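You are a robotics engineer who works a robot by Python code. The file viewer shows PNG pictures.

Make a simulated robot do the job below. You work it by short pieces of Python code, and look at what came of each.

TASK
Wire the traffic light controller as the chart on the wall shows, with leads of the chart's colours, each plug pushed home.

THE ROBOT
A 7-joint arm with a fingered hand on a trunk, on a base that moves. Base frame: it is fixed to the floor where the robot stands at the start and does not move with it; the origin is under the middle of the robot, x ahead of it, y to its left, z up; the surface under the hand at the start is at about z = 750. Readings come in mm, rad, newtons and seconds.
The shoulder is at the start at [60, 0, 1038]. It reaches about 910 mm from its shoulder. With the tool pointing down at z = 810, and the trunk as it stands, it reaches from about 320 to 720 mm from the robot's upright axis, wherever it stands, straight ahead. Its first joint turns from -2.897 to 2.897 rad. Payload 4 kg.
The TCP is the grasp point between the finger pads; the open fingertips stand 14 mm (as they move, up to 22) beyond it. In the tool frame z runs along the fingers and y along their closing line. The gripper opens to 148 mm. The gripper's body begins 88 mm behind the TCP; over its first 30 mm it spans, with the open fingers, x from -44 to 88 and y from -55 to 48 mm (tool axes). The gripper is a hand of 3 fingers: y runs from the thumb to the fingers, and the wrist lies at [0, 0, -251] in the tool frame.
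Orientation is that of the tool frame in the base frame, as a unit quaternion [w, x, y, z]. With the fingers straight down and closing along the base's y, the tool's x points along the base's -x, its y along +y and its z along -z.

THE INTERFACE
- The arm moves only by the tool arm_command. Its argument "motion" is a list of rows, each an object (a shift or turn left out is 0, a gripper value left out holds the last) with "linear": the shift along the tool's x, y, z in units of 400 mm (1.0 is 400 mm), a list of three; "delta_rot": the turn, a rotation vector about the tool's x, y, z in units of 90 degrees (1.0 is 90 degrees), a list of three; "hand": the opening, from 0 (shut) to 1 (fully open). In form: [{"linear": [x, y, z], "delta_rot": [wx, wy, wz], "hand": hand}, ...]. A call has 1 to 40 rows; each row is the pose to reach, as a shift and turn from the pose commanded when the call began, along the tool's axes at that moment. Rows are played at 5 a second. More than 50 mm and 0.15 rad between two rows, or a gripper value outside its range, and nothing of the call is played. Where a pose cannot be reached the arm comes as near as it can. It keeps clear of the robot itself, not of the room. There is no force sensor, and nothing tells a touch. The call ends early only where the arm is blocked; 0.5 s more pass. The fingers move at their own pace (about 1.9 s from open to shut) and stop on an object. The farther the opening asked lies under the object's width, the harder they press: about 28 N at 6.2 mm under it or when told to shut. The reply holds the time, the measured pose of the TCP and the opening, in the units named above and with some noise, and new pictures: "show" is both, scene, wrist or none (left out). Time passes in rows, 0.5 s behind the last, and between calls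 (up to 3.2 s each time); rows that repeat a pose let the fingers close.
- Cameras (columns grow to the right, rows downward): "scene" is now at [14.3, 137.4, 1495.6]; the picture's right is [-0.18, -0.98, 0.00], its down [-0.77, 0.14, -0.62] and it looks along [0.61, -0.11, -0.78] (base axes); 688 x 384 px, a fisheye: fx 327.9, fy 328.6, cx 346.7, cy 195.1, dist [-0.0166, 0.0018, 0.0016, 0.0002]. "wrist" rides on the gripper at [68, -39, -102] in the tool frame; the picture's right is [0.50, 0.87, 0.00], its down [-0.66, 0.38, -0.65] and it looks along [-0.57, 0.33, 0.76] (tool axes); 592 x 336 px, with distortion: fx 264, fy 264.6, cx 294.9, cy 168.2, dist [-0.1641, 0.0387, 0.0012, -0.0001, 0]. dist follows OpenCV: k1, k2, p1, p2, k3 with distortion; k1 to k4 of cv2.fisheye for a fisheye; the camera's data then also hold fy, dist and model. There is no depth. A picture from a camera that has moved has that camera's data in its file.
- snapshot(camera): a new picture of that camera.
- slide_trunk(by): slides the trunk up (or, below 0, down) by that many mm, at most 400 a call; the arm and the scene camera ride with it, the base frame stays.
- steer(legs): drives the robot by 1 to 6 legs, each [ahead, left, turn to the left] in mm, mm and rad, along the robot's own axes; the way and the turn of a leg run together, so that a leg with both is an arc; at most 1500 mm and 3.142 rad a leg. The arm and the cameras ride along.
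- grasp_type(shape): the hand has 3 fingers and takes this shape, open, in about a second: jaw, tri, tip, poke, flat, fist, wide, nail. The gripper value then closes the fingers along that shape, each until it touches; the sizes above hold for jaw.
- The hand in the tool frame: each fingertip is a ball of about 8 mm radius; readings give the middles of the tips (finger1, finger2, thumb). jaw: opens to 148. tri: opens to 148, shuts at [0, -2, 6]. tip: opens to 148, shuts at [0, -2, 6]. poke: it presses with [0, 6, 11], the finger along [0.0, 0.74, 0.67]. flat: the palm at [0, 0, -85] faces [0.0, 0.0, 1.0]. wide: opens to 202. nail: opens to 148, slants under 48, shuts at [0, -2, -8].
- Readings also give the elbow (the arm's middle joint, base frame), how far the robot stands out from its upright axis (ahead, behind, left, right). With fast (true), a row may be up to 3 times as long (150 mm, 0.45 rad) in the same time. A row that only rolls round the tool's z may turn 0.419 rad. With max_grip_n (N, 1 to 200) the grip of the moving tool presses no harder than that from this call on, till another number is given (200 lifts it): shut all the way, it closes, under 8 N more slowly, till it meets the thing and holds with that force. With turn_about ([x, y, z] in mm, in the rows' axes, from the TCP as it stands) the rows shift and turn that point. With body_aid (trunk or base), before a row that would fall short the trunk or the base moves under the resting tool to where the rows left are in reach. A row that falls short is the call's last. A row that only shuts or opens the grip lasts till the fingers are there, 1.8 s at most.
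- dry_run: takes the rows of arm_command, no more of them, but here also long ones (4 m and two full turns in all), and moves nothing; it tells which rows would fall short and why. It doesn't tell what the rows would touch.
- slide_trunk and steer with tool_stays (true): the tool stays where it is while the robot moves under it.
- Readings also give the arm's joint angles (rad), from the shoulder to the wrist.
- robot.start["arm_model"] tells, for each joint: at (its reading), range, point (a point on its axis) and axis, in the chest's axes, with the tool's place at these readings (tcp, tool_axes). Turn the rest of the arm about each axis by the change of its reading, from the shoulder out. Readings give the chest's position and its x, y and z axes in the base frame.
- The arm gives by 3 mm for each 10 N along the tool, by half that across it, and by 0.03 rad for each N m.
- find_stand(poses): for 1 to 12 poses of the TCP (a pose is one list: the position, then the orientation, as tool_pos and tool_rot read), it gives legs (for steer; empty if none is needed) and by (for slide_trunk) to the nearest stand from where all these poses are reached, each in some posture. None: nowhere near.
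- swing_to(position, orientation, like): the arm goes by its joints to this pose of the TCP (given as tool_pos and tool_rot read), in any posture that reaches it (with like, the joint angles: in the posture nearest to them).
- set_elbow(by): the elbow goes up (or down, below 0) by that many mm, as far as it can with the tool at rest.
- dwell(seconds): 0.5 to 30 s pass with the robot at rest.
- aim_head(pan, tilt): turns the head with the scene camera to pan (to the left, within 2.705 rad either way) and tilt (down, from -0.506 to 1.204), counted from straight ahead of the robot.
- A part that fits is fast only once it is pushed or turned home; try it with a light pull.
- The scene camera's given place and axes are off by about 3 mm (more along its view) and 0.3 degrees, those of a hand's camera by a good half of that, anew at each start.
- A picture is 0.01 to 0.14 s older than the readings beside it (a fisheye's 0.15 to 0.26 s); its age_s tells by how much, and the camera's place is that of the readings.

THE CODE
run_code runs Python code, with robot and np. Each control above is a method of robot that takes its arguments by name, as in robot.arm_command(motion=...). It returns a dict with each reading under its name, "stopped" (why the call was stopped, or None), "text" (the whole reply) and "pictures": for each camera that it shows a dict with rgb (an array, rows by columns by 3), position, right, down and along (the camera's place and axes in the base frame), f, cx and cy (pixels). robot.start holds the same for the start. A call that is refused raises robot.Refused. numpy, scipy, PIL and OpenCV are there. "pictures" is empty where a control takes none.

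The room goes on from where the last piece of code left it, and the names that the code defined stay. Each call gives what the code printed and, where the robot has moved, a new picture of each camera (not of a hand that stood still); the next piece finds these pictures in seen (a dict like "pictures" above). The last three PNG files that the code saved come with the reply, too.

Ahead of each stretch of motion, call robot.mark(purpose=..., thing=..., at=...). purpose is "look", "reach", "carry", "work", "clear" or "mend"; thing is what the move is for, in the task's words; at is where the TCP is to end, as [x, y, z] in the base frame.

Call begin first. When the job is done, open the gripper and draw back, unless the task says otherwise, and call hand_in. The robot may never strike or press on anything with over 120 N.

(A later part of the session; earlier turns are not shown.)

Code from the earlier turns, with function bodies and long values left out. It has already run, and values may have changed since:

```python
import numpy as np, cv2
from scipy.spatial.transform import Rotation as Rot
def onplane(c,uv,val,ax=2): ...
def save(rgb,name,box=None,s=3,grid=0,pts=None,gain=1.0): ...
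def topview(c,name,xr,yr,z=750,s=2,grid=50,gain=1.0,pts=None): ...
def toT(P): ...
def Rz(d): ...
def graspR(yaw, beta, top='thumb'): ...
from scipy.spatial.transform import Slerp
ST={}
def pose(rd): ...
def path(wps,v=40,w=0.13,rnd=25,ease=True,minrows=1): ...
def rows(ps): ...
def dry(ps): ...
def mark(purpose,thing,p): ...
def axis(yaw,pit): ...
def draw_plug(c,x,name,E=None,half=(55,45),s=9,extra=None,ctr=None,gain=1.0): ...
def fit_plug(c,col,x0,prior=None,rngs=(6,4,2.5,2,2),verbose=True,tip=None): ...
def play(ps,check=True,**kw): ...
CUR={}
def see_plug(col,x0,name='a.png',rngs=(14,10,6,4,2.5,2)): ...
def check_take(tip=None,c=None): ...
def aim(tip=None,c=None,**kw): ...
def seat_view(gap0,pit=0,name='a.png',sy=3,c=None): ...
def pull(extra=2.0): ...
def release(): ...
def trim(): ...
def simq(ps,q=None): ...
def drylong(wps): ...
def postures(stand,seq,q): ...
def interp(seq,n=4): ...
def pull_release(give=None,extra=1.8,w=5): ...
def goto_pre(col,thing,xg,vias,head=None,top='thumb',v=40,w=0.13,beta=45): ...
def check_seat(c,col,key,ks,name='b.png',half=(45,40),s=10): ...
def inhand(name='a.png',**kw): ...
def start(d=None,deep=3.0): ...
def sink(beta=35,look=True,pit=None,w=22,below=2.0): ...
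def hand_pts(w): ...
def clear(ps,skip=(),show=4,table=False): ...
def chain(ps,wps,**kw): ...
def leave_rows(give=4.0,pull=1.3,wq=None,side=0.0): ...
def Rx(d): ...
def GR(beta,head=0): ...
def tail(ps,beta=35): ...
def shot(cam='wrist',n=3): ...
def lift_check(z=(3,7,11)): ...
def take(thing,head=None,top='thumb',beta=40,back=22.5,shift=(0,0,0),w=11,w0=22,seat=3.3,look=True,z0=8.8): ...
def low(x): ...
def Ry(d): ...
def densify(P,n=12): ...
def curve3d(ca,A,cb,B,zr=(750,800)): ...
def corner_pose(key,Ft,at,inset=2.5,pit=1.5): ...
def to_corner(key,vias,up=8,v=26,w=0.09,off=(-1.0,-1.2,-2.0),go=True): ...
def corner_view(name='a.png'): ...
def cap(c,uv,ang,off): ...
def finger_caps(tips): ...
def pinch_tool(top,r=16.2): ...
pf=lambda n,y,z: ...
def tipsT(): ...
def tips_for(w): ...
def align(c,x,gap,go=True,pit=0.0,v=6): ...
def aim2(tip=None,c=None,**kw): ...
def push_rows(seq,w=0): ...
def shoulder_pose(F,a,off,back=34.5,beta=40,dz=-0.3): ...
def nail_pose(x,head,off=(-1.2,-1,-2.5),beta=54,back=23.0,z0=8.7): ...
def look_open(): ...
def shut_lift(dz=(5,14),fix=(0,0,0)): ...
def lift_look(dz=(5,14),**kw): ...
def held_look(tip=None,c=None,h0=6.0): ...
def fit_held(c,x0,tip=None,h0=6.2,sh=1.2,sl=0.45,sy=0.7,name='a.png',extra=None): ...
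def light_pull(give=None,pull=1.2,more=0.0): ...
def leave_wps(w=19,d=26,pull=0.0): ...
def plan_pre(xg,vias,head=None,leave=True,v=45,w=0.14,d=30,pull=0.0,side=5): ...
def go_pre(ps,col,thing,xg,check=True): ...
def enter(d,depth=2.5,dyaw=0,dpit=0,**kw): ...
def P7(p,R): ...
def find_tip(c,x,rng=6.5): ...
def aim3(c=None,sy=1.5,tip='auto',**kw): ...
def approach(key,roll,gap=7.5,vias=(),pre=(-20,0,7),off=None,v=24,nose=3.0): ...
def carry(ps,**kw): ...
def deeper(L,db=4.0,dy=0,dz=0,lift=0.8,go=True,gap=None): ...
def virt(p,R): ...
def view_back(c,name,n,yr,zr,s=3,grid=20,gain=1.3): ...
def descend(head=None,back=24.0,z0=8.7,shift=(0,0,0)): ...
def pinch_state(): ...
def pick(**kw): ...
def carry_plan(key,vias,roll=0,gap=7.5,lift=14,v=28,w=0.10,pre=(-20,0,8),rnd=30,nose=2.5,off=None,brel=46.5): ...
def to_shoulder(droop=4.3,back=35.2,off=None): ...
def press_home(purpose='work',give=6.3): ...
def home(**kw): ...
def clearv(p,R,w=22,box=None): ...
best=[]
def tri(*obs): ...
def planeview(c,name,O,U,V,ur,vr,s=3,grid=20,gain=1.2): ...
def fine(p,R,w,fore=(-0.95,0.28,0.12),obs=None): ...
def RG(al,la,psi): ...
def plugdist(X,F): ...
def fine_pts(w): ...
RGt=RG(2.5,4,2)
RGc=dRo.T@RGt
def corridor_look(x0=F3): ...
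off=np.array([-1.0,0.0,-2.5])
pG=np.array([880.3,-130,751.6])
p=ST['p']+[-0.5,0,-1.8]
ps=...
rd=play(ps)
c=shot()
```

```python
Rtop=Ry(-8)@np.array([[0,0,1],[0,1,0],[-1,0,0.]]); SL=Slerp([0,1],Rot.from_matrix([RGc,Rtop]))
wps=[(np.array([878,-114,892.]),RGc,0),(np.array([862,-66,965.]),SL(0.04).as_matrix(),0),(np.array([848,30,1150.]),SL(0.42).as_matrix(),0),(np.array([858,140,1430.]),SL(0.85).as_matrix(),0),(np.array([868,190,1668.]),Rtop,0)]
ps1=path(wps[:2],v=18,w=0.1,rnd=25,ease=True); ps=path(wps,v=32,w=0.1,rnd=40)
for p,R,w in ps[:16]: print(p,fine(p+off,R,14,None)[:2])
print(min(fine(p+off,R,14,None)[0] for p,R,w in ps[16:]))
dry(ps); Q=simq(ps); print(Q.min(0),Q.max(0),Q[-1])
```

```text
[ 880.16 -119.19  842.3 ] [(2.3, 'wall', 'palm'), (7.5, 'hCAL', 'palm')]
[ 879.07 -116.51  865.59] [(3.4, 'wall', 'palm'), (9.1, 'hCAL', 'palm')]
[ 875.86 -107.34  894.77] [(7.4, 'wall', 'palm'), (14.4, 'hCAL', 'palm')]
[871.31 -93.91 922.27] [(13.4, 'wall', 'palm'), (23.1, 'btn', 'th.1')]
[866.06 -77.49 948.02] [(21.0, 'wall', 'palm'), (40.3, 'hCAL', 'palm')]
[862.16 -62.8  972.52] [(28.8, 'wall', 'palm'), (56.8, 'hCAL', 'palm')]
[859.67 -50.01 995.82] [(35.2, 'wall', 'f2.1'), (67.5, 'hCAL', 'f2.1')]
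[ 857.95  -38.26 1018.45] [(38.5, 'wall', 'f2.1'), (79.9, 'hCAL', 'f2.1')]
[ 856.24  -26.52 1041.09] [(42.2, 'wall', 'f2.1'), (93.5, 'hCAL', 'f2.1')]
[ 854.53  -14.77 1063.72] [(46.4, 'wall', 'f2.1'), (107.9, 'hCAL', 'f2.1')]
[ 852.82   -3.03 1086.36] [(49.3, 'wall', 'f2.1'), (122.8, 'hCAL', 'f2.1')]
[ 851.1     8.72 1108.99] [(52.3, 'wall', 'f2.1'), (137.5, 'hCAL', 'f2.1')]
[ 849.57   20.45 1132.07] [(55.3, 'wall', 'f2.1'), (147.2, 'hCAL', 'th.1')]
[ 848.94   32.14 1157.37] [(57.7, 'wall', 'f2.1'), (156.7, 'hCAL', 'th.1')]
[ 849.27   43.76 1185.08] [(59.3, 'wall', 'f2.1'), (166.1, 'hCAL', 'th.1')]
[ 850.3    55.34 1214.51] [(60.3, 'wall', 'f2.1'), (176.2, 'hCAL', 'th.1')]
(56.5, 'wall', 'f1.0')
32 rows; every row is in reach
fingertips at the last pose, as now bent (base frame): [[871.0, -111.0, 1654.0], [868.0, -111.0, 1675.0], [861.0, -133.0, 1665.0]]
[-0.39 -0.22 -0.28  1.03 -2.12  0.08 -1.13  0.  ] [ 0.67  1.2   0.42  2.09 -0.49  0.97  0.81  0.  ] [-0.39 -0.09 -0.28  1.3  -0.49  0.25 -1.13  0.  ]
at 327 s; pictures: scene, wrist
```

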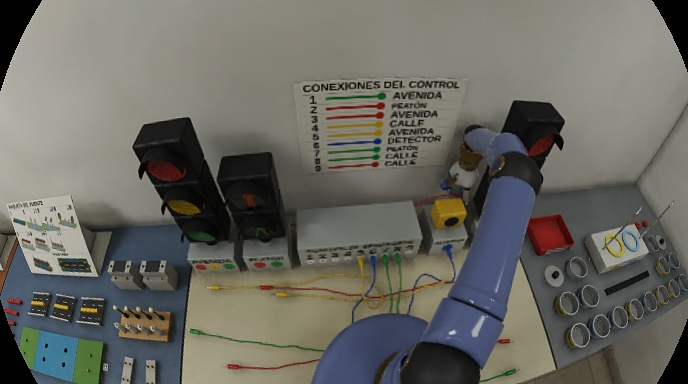

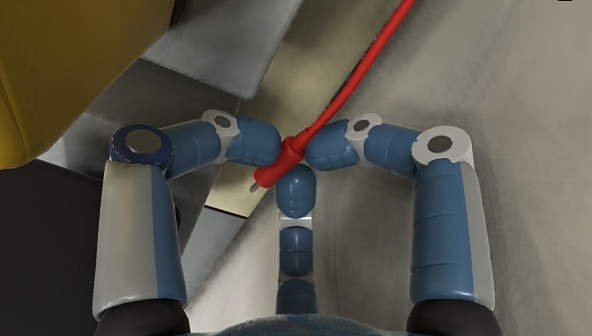

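```python
rd=robot.aim_head(pan=0.0,tilt=0.42); ST['rd']=rd
cs=shot('scene'); save(cs['rgb'],'s.png',s=2)
```

```text
at 328 s; pictures: scene, wrist, s.png
```

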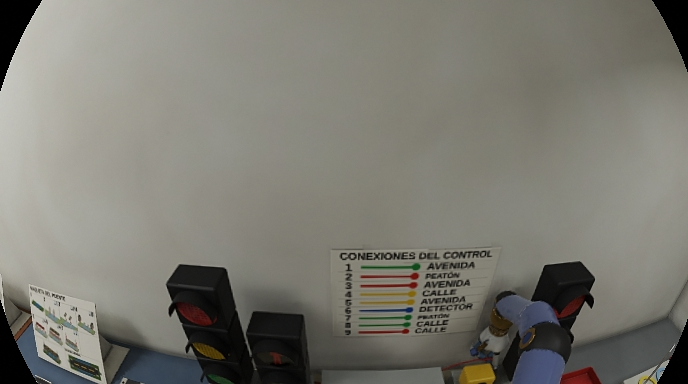

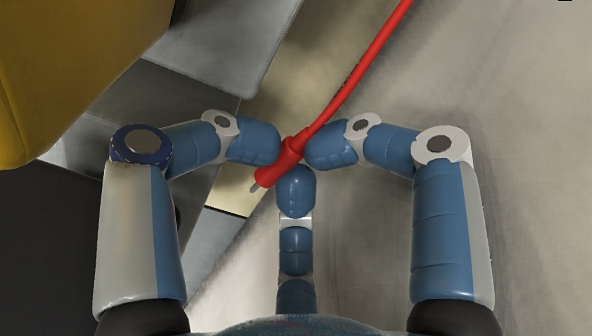

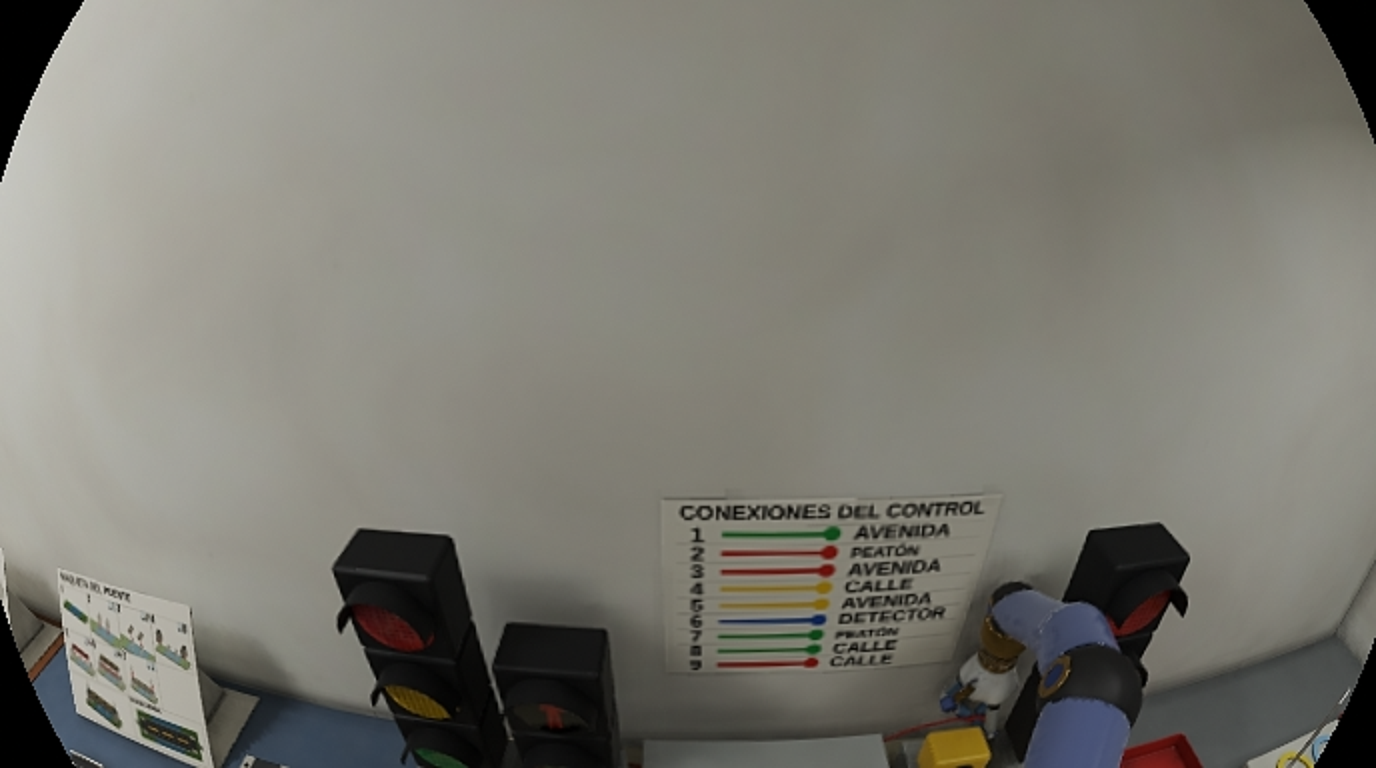

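```python
c2=shot()
def fit_cross(c,x0=None,name='a.png'):
    if x0 is None:
        a0=c['tR']@np.array([-0.97,-0.2,0.1]); F0=c['tp']+c['tR']@np.array([-21,-7,-6.])
    else: F0=c['tp']+c['tR']@x0[0]; a0=c['tR']@x0[1]
    ct=dict(c); ct['position']=c['tR'].T@(c['position']-c['tp'])
    for k in ('right','down','along'): ct[k]=c['tR'].T@c[k]
    F,a=c['tR'].T@(F0-c['tp']),c['tR'].T@a0
    x,E=fit_plug(ct,'red',np.r_[F,np.degrees(np.arctan2(a[1],a[0])),np.degrees(np.arcsin(a[2]/np.linalg.norm(a)))],rngs=(8,6,4,2.5,2,2))
    a=axis(x[3],x[4])
    for t in c['tips']:
        s=(x[:3]-t)@a; d=t-(x[:3]-a*s); print('  tip behind front',round(s,1),'offset',d,round(np.linalg.norm(d),1))
    draw_plug(ct,x,name,E,half=(60,55),s=8,gain=1.5,ctr=(290,155)); return x[:3],a
h1=fit_cross(c,name='b.png'); h2=fit_cross(c2,h1); print(h1,h2)
```

```text
cam pose - cmd [ 0.44 -0.79 -2.91] [ 0.17 -0.13  0.13]
plug [ -21.43   -6.62   -2.1  -175.21    9.54   -0.14] sd [1.66 0.58 1.8  0.74 1.54 0.23] n [58, 13, 6, 17] rms 0.73
  tip behind front 34.2 offset [-1.09 10.1  -1.43] 10.3
  tip behind front 13.3 offset [-1.9  11.23 -5.7 ] 12.7
  tip behind front 21.5 offset [  0.49 -11.35  -2.73] 11.7
plug [ -21.58   -6.8    -2.74 -171.98    1.86   -0.07] sd [1.44 0.5  1.55 0.59 1.3  0.21] n [59, 13, 13, 18] rms 0.7
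  tip behind front 34.4 offset [-1.27  7.91 -4.64] 9.3
  tip behind front 13.1 offset [-1.73 10.67 -6.83] 12.8
  tip behind front 20.4 offset [  1.56 -12.24  -5.  ] 13.3
(array([-21.43,  -6.62,  -2.1 ]), array([-0.98, -0.08,  0.17])) (array([-21.58,  -6.8 ,  -2.74]), array([-0.99, -0.14,  0.03]))
at 328 s; pictures: b.png, a.png
```

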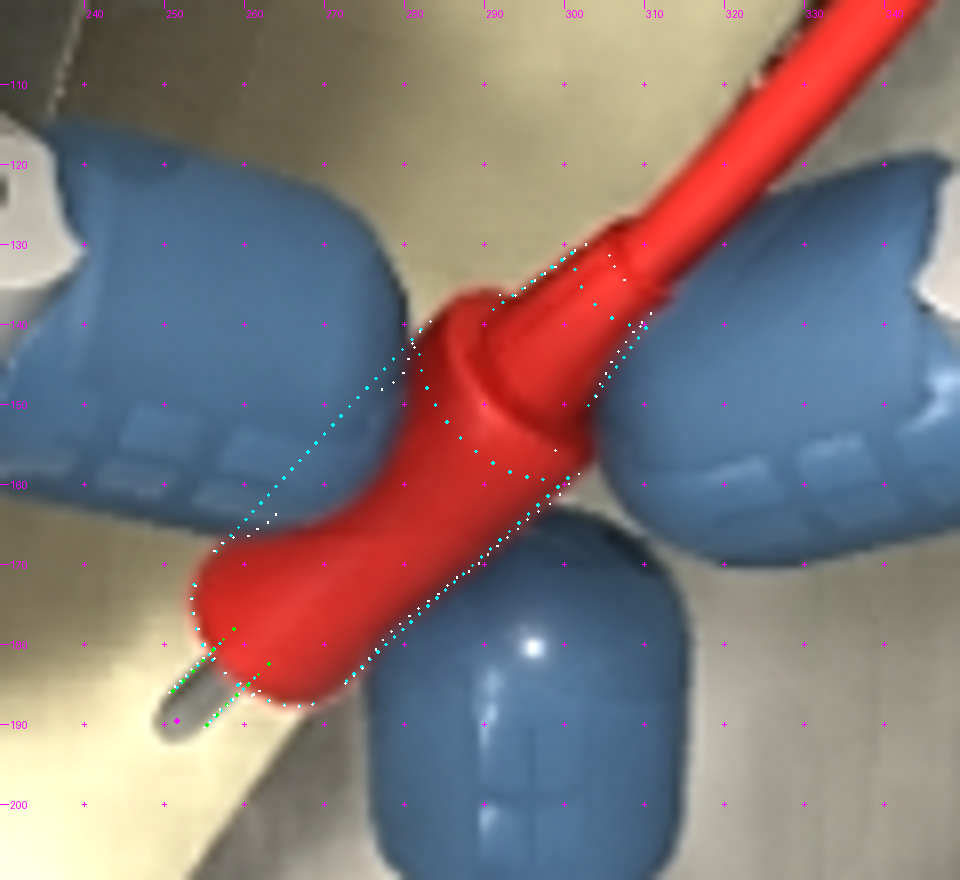

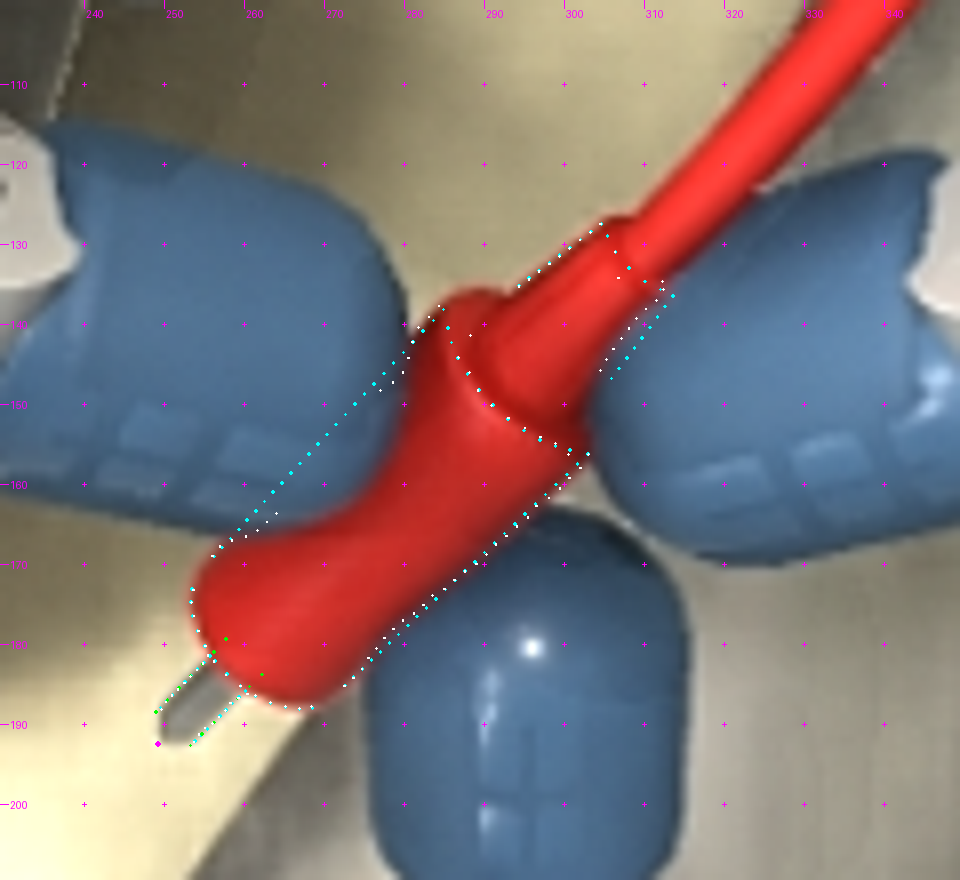

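```python
ps=path(wps[:3],v=28,w=0.1,rnd=40)
mark('carry','third red lead out of the corridor',wps[2][0]); rd=play(ps,max_grip_n=7)
c=shot(); save(c['rgb'],'w.png',s=2,gain=1.2)
cs=shot('scene'); save(cs['rgb'],'s.png',s=2)
```

```text
t=331.5 rows=16 p=[ 846.56   29.08 1147.9 ] err=[-1.44 -0.92 -2.1 ] rot=[0.12 0.03 0.01] w=13.4 tips=[[11.2, 5.9, -8.5], [-10.3, 6.5, -7.7], [0.2, -16.2, -8.4]] q=[0.471, 0.145, 0.374, 2.044, -1.129, 0.417, 0.349]
cam pose - cmd [-1.49 -1.26 -1.74] [ 0.14 -0.06  0.24]
at 331 s; pictures: scene, wrist, w.png, s.png
```

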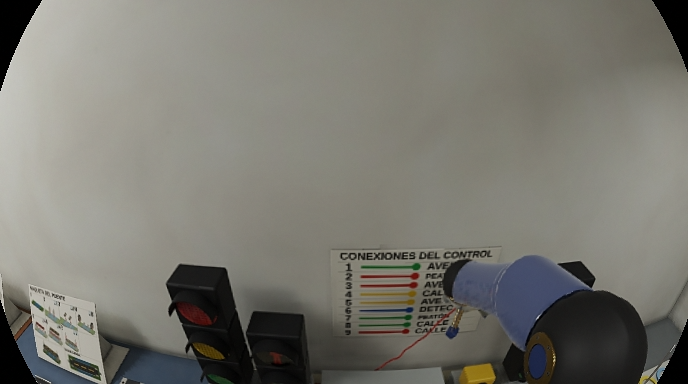

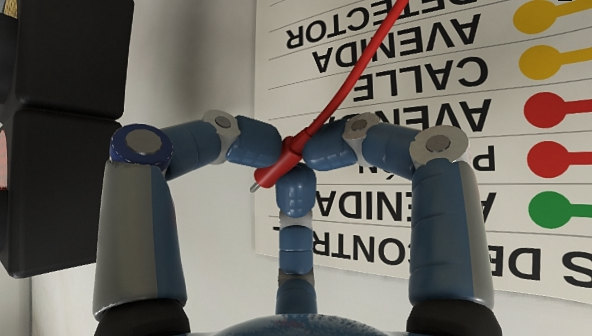

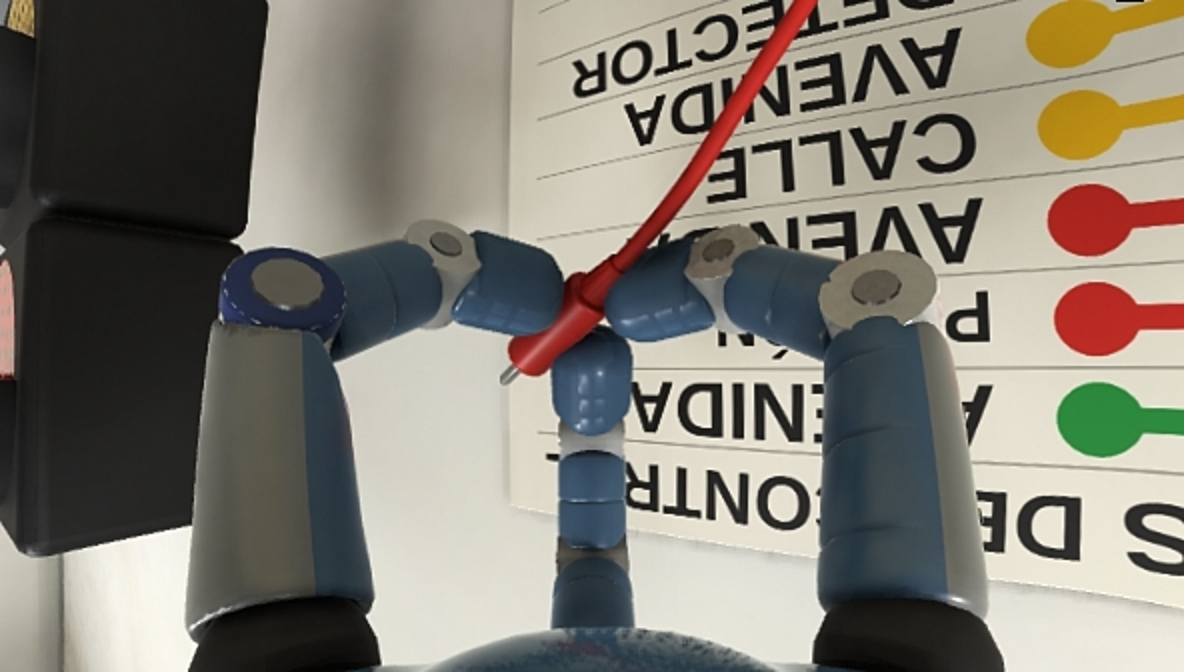

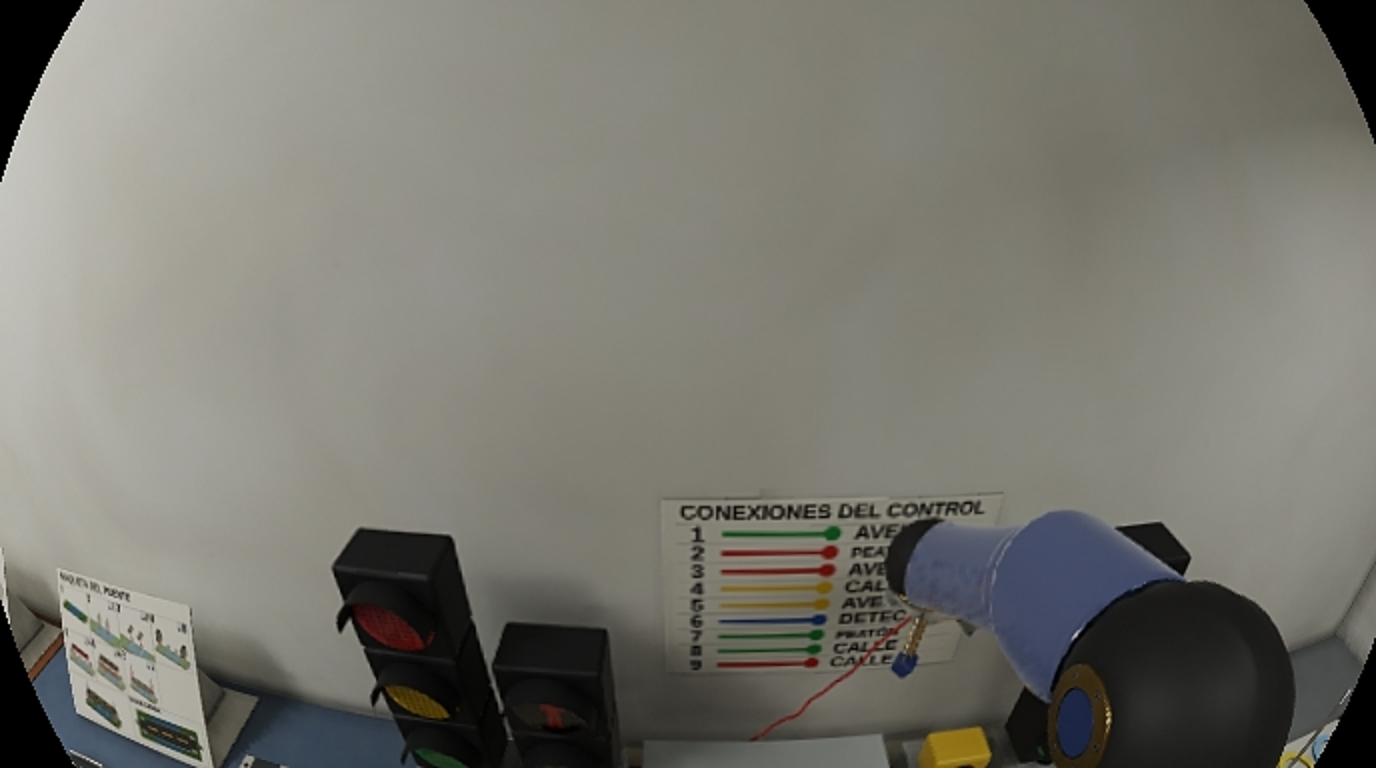

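```python
ps=path(wps[3:],v=30,w=0.1,rnd=40); dry(ps)
mark('carry','third red lead out of the corridor',wps[-1][0]); rd=play(ps); print('elbow',toT(rd['elbow']),rd['chest position'])
cs=shot('scene'); save(cs['rgb'],'s.png',s=2)
c=shot(); save(c['rgb'],'w.png',s=2,gain=1.2)
```

```text
21 rows; every row is in reach
fingertips at the last pose, as now bent (base frame): [[870.0, -112.0, 1654.0], [869.0, -111.0, 1675.0], [861.0, -133.0, 1665.0]]
t=336.1 rows=21 p=[ 862.62  188.75 1666.2 ] err=[-5.38 -1.25 -1.8 ] rot=[ 0.07 -0.31  0.12] w=13.6 tips=[[9.9, 5.6, -8.7], [-10.0, 5.2, -8.7], [0.1, -15.8, -9.1]] q=[1.182, -0.232, 0.934, 1.328, -2.288, -0.286, 0.965]
elbow [ 330.16  231.07 1478.3 ] [306.3, 66.5, 1144.9]
cam pose - cmd [-5.64 -0.23 -1.28] [ 0.03 -0.45  0.04]
at 338 s; pictures: scene, wrist, s.png, w.png
```

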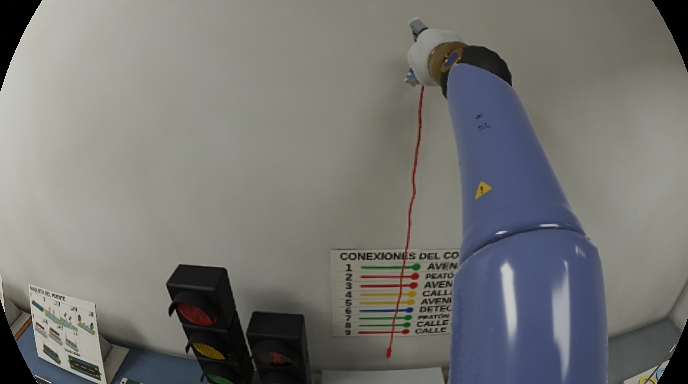

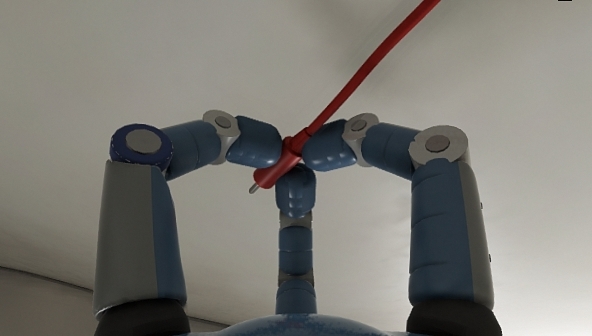

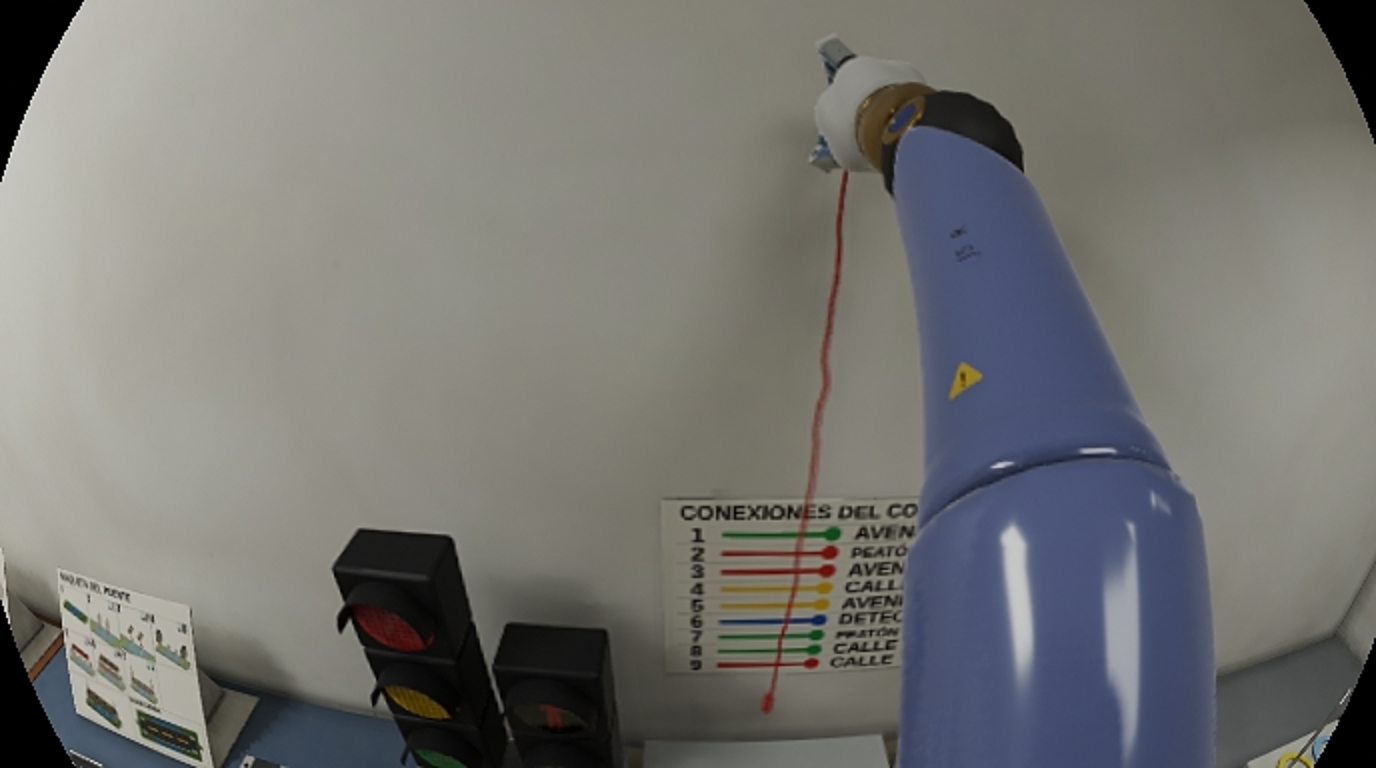

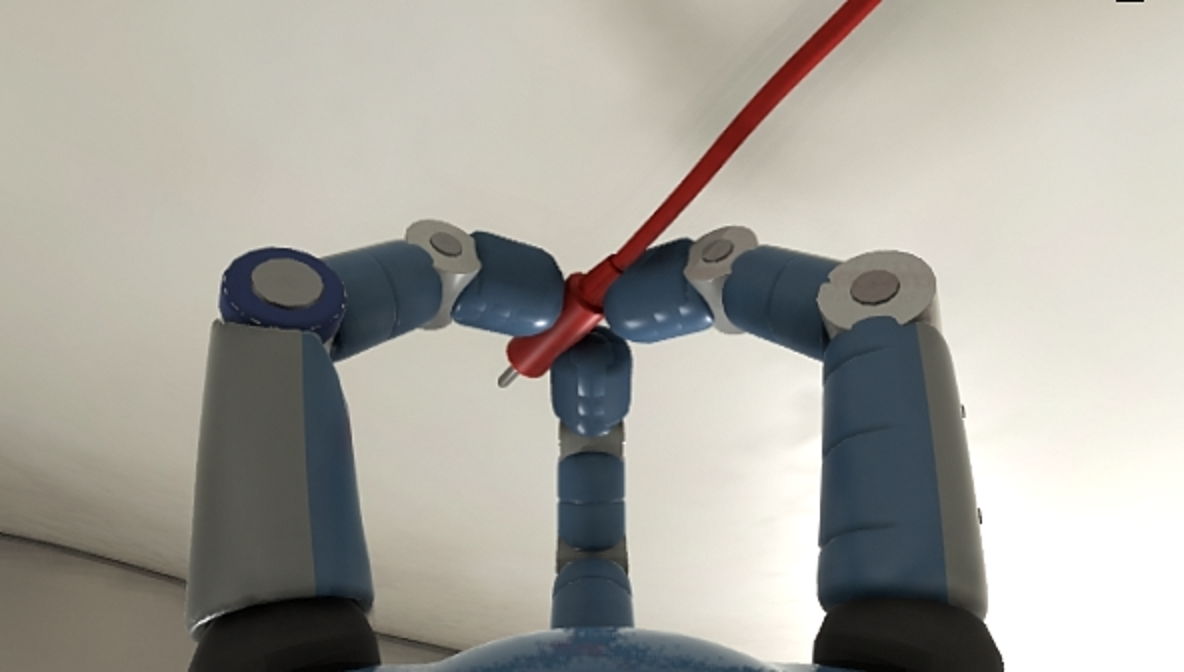

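```python
s1=robot.snapshot(camera='scene'); cs=shot('scene',n=1) if True else None
save(cs['rgb'],'s.png',box=(360,320,410,384),s=10,grid=10,gain=1.3)
print(onplane(cs,(383.5,356),868,0),onplane(cs,(383.5,356),850,0))
mark('carry','third red lead to the free strip of the table',np.array([633,359,1666.]))
rd=robot.steer(legs=[[-230,170,0]]); print(rd['text']); ST['rd']=rd
print(pose(rd)[0], toT([rd['robot x, y, heading'][0],rd['robot x, y, heading'][1],0]))
rd=robot.aim_head(pan=-0.1,tilt=0.9); ST['rd']=rd
cs=shot('scene',n=1); save(cs['rgb'],'s2.png',s=2)
```

```text
[[868.   213.7  906.93]] [[850.   216.88 930.11]]
time_s: 341.3
tool_pos: [716.5, 117.2, 1665.6]
tool_rot: [0.745, 0.112, 0.645, -0.128]
grip_width: 13.6
shape: nail
fingertips: [[9.9, 5.6, -8.7], [-10.0, 5.2, -8.7], [0.1, -15.8, -9.1]]
joint angles: [1.183, -0.23, 0.935, 1.328, -2.29, -0.284, 0.965]
elbow: [229.0, 338.5, 1479.2]
trunk travel left (down, up): [-581.0, 9.0]
robot x, y, heading: [151.0, 300.1, -0.332]
stands out: [602.0, 317.0, 329.0, 309.0]
chest position: [146.5, 298.6, 1146.2]
chest axes: [[0.9456, -0.3252, 0.0002], [0.3252, 0.9456, -0.0002], [-0.0001, 0.0003, 1.0]]
head pan, tilt: [0.0, 0.419]
[ 632.46  356.51 1665.6 ] [ 38.55 333.73   0.  ]
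at 343 s; pictures: scene, wrist, s.png, s2.png
```

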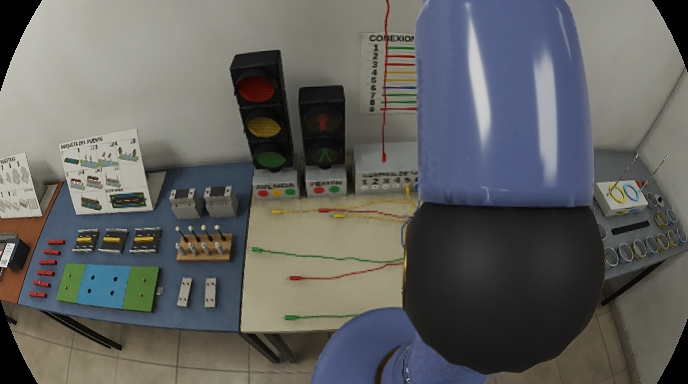

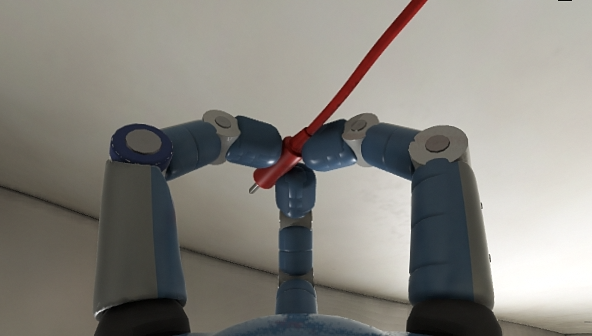

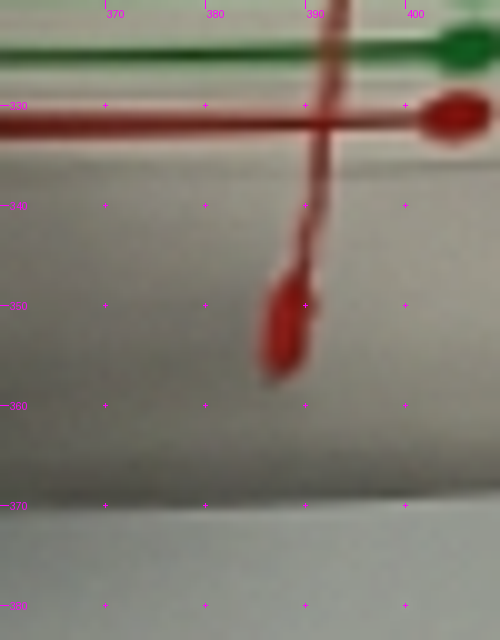

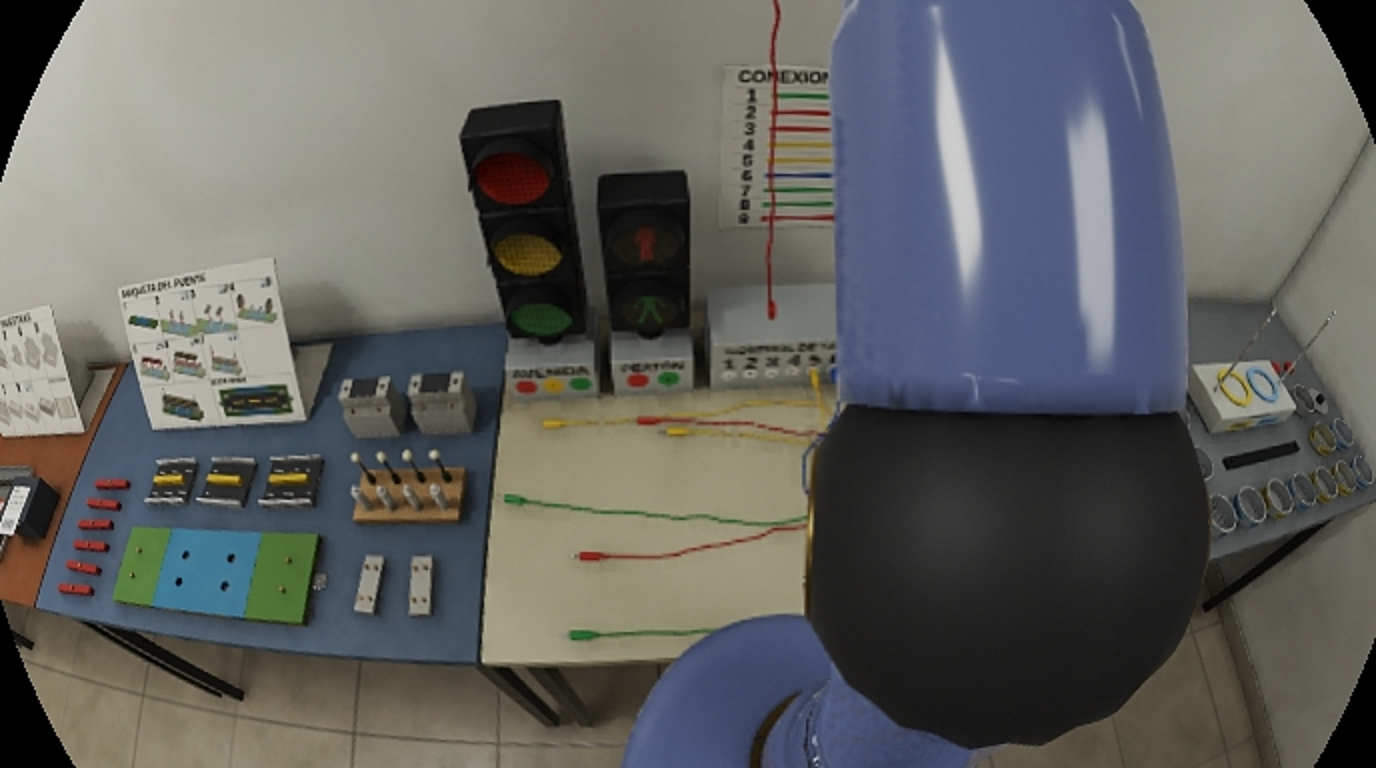

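```python
dprev=c['tR']@c['cR'].T; oprev=0.5*(c['tp']+c['rp'])-c['cp']
c=shot(); ST['R']=dprev.T@c['tR']; ST['p']=0.5*(c['tp']+c['rp'])-oprev; print(ST['p'],np.degrees(Rot.from_matrix(ST['R']@Rtop.T).as_rotvec()))
R1=Rz(-38)@np.array([[0,0,1],[0,1,0],[-1,0,0.]]); Rf=graspR(0,90,'thumb'); SL2=Slerp([0,1],Rot.from_matrix([R1,Rf]))
for f in np.linspace(0,1,6): R=SL2(f).as_matrix(); print(round(f,1),'x',R[:,0],'z',R[:,2])
psA=path([(np.array([470,60,1630.]),Rz(-28)@Rtop,0),(np.array([384,-82,1552.]),R1,0)],v=28,w=0.1,rnd=120)
dry(psA); Q=simq(psA); print(Q.min(0),Q.max(0),Q[-1])
lay=[(773,0,0),(700,113,0.1),(550,308,0.3),(400,473,0.52),(250,603,0.75),(100,718,0.95),(30,760,1),(3.5,768,1)]
wl=[(np.array([384-16*d/768,-82+d,750+h]),SL2(f).as_matrix(),0) for h,d,f in lay]
psB=chain(psA,wl,v=38,w=0.13,rnd=40); print(len(psB)); Q=simq(psA+psB); print(np.round(Q[len(psA)::3],2))
print(robot.dry_run(motion=rows(psA[3::4]+wl))['text'])
```

```text
cam pose - cmd [-234.57  165.77   -2.64] [ 0.12 -0.5   0.44]
[ 638.2   356.57 1666.97] [ 0.09 -0.05  0.4 ]
0.0 x [-0.  0. -1.] z [ 0.79 -0.62  0.  ]
0.2 x [-0.29 -0.21 -0.93] z [ 0.92 -0.34 -0.21]
0.4 x [-0.46 -0.48 -0.74] z [ 0.87 -0.09 -0.48]
0.6 x [-0.46 -0.74 -0.48] z [ 0.67  0.07 -0.74]
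0.8 x [-0.29 -0.93 -0.21] z [ 0.35  0.1  -0.93]
1.0 x [-0. -1.  0.] z [ 0. -0. -1.]
21 rows; every row is in reach
fingertips at the last pose, as now bent (base frame): [[328.0, -197.0, 1540.0], [327.0, -198.0, 1560.0], [310.0, -209.0, 1550.0]]
[ 1.19 -0.41  0.03  1.32 -2.23 -0.59  0.19  0.  ] [ 1.3  -0.24  0.97  1.71 -1.7  -0.31  0.93  0.  ] [ 1.29 -0.24  0.03  1.7  -1.72 -0.59  0.19  0.  ]
32
[[  1.28  -0.24   0.02   1.74  -1.68  -0.58   0.14   0.  ]
 [  1.21  -0.41  -0.02   2.03  -1.62  -0.65  -0.1    0.  ]
 [  1.17  -0.62  -0.02   2.28  -1.72  -0.73  -0.2    0.  ]
 [  1.13  -0.82   0.03   2.48  -1.84  -0.8   -0.23   0.  ]
 [  1.08  -1.02   0.14   2.57  -1.95  -0.87  -0.19  58.65]
 [  0.97  -1.19   0.36   2.57  -2.    -0.92  -0.1  141.74]
 [  0.78  -1.17   0.71   2.57  -1.93  -0.85  -0.01 165.74]
 [  0.83  -0.87   1.21   2.57  -1.77  -0.66  -0.1   90.53]
 [  1.2   -0.82   1.78   2.46  -1.7   -0.64  -0.18   0.  ]
 [  1.43  -1.08   2.06   2.12  -1.72  -0.84  -0.15   0.  ]
 [  1.53  -1.34   2.18   1.81  -1.68  -0.93  -0.07   0.  ]]
would fall short: row 8, 9, 10, 11, 12, 13 (row 8: joint 4 at its end (1 is at the shoulder); short by 20.0 mm and 0.035 rad; another posture of the arm reaches the last pose; with body_aid the robot looks for a place from which the rows are in reach)
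fingertips at the last pose, as now bent (base frame): [[571.0, 511.0, 761.0], [579.0, 529.0, 761.0], [596.0, 513.0, 761.0]]
at 349 s; pictures: scene, wrist
```

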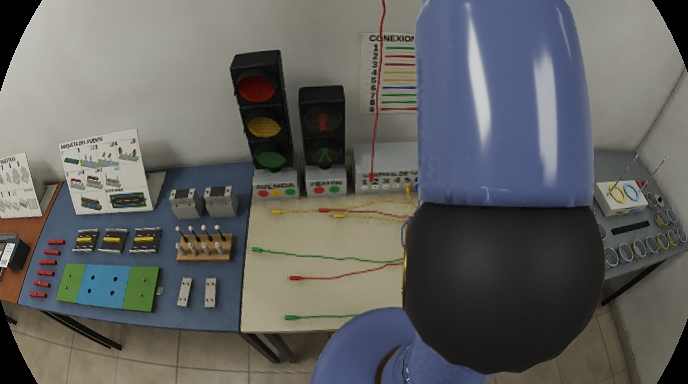

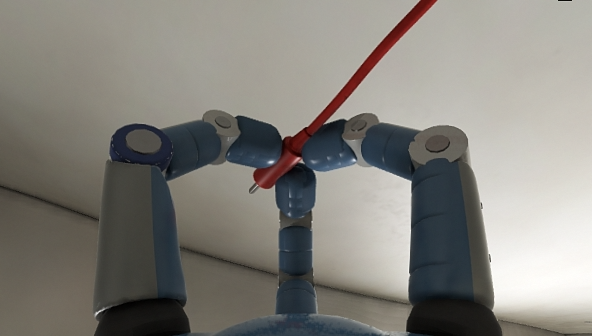

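```python
def red_end(rgb,box):
    a=rgb[box[1]:box[3],box[0]:box[2]].astype(float); m=np.clip(a[...,0]-0.5*(a[...,1]+a[...,2])-45,0,None)
    m=cv2.GaussianBlur(m,(0,0),1.6); j=np.unravel_index(m.argmax(),m.shape); yy,xx=np.mgrid[:m.shape[0],:m.shape[1]]; w=m*(m>0.6*m.max())*(abs(yy-j[0])<8)*(abs(xx-j[1])<6)
    return np.array([(w*xx).sum()/w.sum()+box[0],(w*yy).sum()/w.sum()+box[1]])
SW_=[]
for i in range(16):
    r=robot.snapshot(camera='scene'); pc=r['pictures']['scene']; uv=red_end(pc['rgb'],(350,125,408,205)); SW_.append(np.r_[r['time_s']-pc['age_s'],onplane(cs,uv,920)[0][:2]])
SW_=np.array(SW_); print(SW_)
best=[]
for T_ in np.arange(1.3,2.0,0.01):
    A=np.c_[np.ones(len(SW_)),np.cos(2*np.pi*SW_[:,0]/T_),np.sin(2*np.pi*SW_[:,0]/T_)]; co,res,_,_=np.linalg.lstsq(A,SW_[:,1:],rcond=None); best.append((res.sum(),T_,co[0],np.hypot(co[1],co[2])))
print(min(best,key=lambda b:b[0]))
```

```text
Traceback (most recent call last):
  File "code229", line 7, in <module>
    r=robot.snapshot(camera='scene'); pc=r['pictures']['scene']; uv=red_end(pc['rgb'],(350,125,408,205)); SW_.append(np.r_[r['time_s']-pc['age_s'],onplane(cs,uv,920)[0][:2]])
                                                                                                                           ~^^^^^^^^^^
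KeyError: 'time_s'
at 349 s; pictures: none, as the robot has not moved
```

```python
for i in range(4):
    r=robot.snapshot(camera='scene'); pc=r['pictures']['scene']; print(list(r.keys()),repr(r['text'][:200]),pc['age_s'],red_end(pc['rgb'],(350,125,408,205)))
```

```text
['stopped', 'text', 'taken', 'pictures'] 'taken' 0.183 [370.77 176.51]
['stopped', 'text', 'taken', 'pictures'] 'taken' 0.183 [370.82 176.62]
['stopped', 'text', 'taken', 'pictures'] 'taken' 0.183 [370.82 176.61]
['stopped', 'text', 'taken', 'pictures'] 'taken' 0.183 [370.82 176.6 ]
at 349 s; pictures: none, as the robot has not moved
```

```python
SW_=[]
for i in range(8):
    rd=robot.dwell(seconds=0.5); r=robot.snapshot(camera='scene'); pc=r['pictures']['scene']; uv=red_end(pc['rgb'],(345,120,408,205)); SW_.append(np.r_[rd['time_s']-pc['age_s'],onplane(cs,uv,920)[0][:2]])
SW_=np.array(SW_); print(SW_)
def swingfit(SW_):
    best=[]
    for T_ in np.arange(1.4,1.9,0.01):
        A=np.c_[np.ones(len(SW_)),np.cos(2*np.pi*SW_[:,0]/T_),np.sin(2*np.pi*SW_[:,0]/T_)]; co,res,_,_=np.linalg.lstsq(A,SW_[:,1:],rcond=None); best.append((res.sum(),T_,co))
    b=min(best,key=lambda b:b[0]); print('res',b[0],'T',b[1],'centre',b[2][0],'amp',np.hypot(b[2][1],b[2][2])); return b[1],b[2]
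Tp,co=swingfit(SW_); ST['rd']=rd
```

```text
[[349.21 649.14 351.34]
 [349.7  647.14 352.06]
 [350.23 648.38 352.01]
 [350.72 648.42 352.  ]
 [351.21 648.39 352.02]
 [351.7  648.38 352.02]
 [352.23 648.39 352.02]
 [352.72 648.4  352.02]]
res 1.5998855425094276 T 1.4 centre [648.35 351.93] amp [0.44 0.17]
at 353 s; pictures: scene, wrist
```

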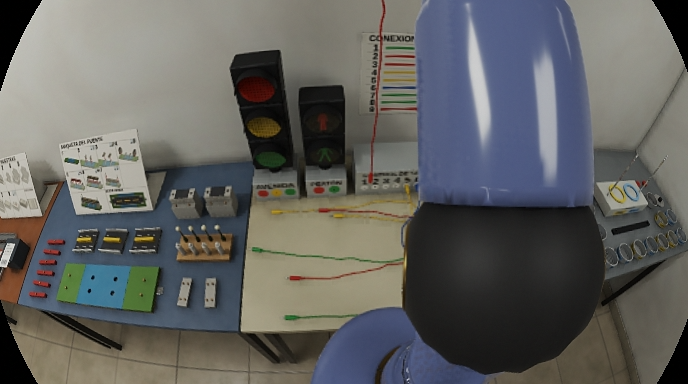

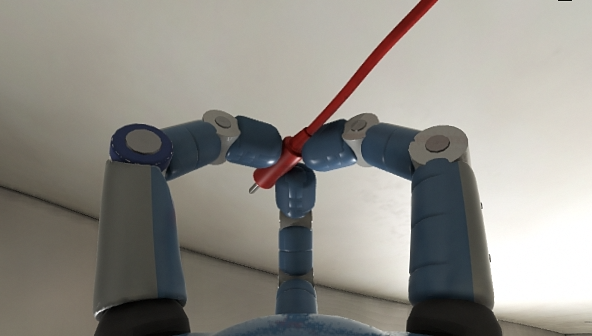

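```python
def smooth_to(p1,R1_,n,w=0):
    p0,R0=ST['p'].copy(),ST['R']; sl=Slerp([0,1],Rot.from_matrix([R0,R1_])); out=[]
    for k in range(1,n+1):
        u=k/n; f=u-np.sin(2*np.pi*u)/(2*np.pi); out.append((p0+(p1-p0)*f,sl(f).as_matrix(),w))
    return out
R1=SL2(0.1).as_matrix()
psA=smooth_to(np.array([378,-82,1556.]),R1,24); dry(psA)
lay=[(773,5,0.12,0),(700,113,0.4,0),(550,308,0.78,6),(400,473,0.95,18),(250,603,1,20),(100,718,1,12),(30,760,1,3),(3.5,768,1,0)]
wl=[(np.array([381-13*d/768,-82+d,750+h]),Rx(t)@SL2(f).as_matrix(),0) for h,d,f,t in lay]
for p,R,w in wl: print(p,'x',R[:,0],'wrist',p-251*R[:,2])
psB=chain(psA,wl,v=38,w=0.13,rnd=40); print(len(psB)); Q=simq(psA+psB); print(np.round(Q[len(psA)::3],2))
print(robot.dry_run(motion=rows(psA[5::6]+psB[1::2]+psB[-1:]))['text'])
```

```text
24 rows; every row is in reach
fingertips at the last pose, as now bent (base frame): [[319.0, -195.0, 1544.0], [322.0, -195.0, 1564.0], [305.0, -210.0, 1557.0]]
[ 380.92  -77.   1523.  ] x [-0.19 -0.12 -0.98] wrist [ 158.91   36.38 1552.34]
[ 379.09   31.   1450.  ] x [-0.46 -0.48 -0.74] wrist [ 160.44   54.31 1571.04]
[ 375.79  226.   1300.  ] x [-0.32 -0.89 -0.33] wrist [ 279.59  175.81 1526.34]
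[ 372.99  391.   1150.  ] x [-0.08 -0.93 -0.35] wrist [ 351.55  304.87 1384.78]
[ 370.79  521.   1000.  ] x [-0.   -0.94 -0.34] wrist [ 370.79  435.15 1235.86]
[368.85 636.   850.  ] x [-0.   -0.98 -0.21] wrist [ 368.85  583.81 1095.52]
[368.14 678.   780.  ] x [-0.   -1.   -0.05] wrist [ 368.14  664.86 1030.66]
[368.  686.  753.5] x [-0. -1.  0.] wrist [ 368.   686.  1004.5]
35
[[ 1.29 -0.15 -0.07  1.56 -1.85 -0.89  0.12  0.  ]
 [ 1.25 -0.17 -0.12  1.63 -1.94 -1.09 -0.08  0.  ]
 [ 1.21 -0.19 -0.13  1.61 -2.14 -1.31 -0.21  0.  ]
 [ 1.15 -0.26 -0.06  1.7  -2.34 -1.43 -0.34  0.  ]
 [ 1.1  -0.33  0.11  1.81 -2.54 -1.49 -0.42  0.  ]
 [ 1.06 -0.4   0.31  1.98 -2.61 -1.47 -0.45  0.  ]
 [ 1.01 -0.41  0.52  2.18 -2.56 -1.37 -0.46  0.  ]
 [ 0.98 -0.34  0.82  2.32 -2.47 -1.14 -0.41  0.  ]
 [ 1.01  0.06  1.3   2.4  -2.69 -0.65 -0.03  0.  ]
 [-0.12  0.36  0.44  2.35 -2.81 -0.33  0.24  0.  ]
 [-0.71  0.65  0.02  2.16 -2.53 -0.23  0.16  0.  ]
 [-1.18  1.02 -0.37  1.83 -2.31 -0.45  0.23  0.  ]]
every row is in reach
fingertips at the last pose, as now bent (base frame): [[571.0, 511.0, 761.0], [579.0, 529.0, 761.0], [596.0, 513.0, 761.0]]
at 353 s; pictures: scene, wrist
```

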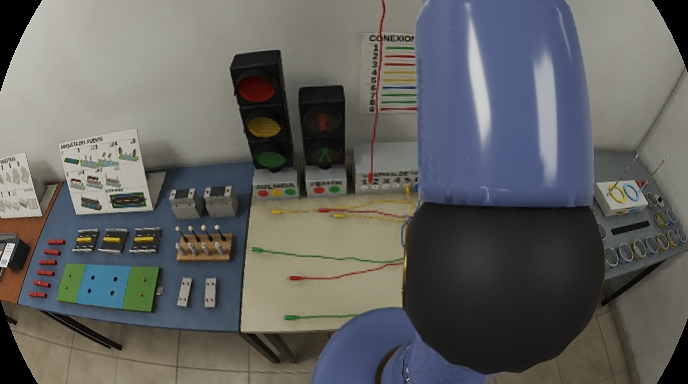

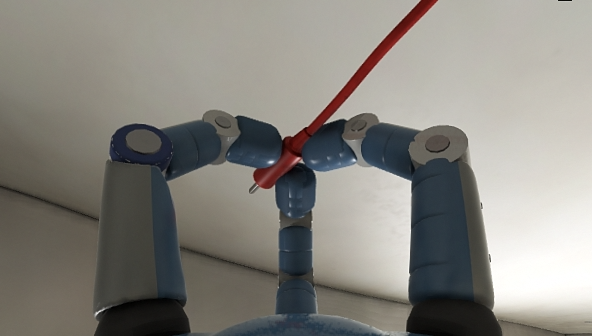

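```python
mark('carry','third red lead to the free strip of the table',psA[-1][0]); rd=play(psA); print('elbow',toT(rd['elbow']))
```

```text
t=358.0 rows=24 p=[ 373.44  -83.86 1555.2 ] err=[-4.56 -1.86 -0.8 ] rot=[ 0.01 -0.33 -0.06] w=13.6 tips=[[9.9, 5.6, -8.7], [-10.0, 5.2, -8.7], [0.1, -15.8, -9.1]] q=[1.035, -0.15, -0.298, 1.538, -1.894, -0.853, 0.159]
elbow [  79.49  337.97 1484.1 ]
at 358 s; pictures: scene, wrist
```

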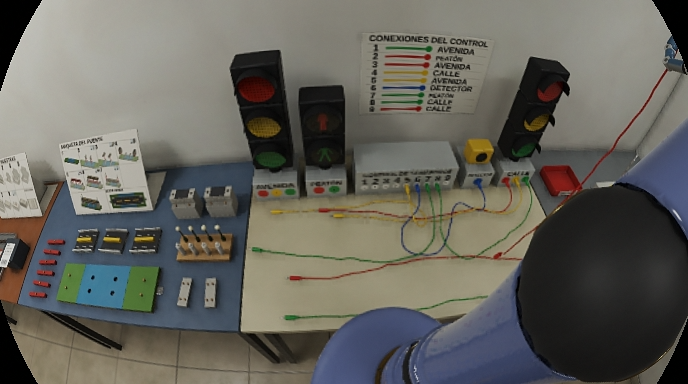

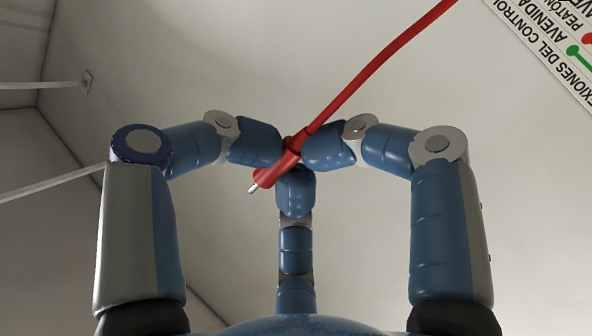

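```python
cs=shot('scene',n=1); uv=red_end(cs['rgb'],(480,245,515,275)); print(uv)
for z in (790,805,820): print(z,onplane(cs,uv,z))
save(cs['rgb'],'s.png',box=(440,220,540,310),s=10,grid=10)
topview(cs,'t.png',(280,760),(-320,760),z=754,s=1.4)
```

```text
[511.55 258.35]
790 [[411.35 -66.05 790.  ]]
805 [[404.63 -56.15 805.  ]]
820 [[397.91 -46.26 820.  ]]
at 362 s; pictures: s.png, t.png
```

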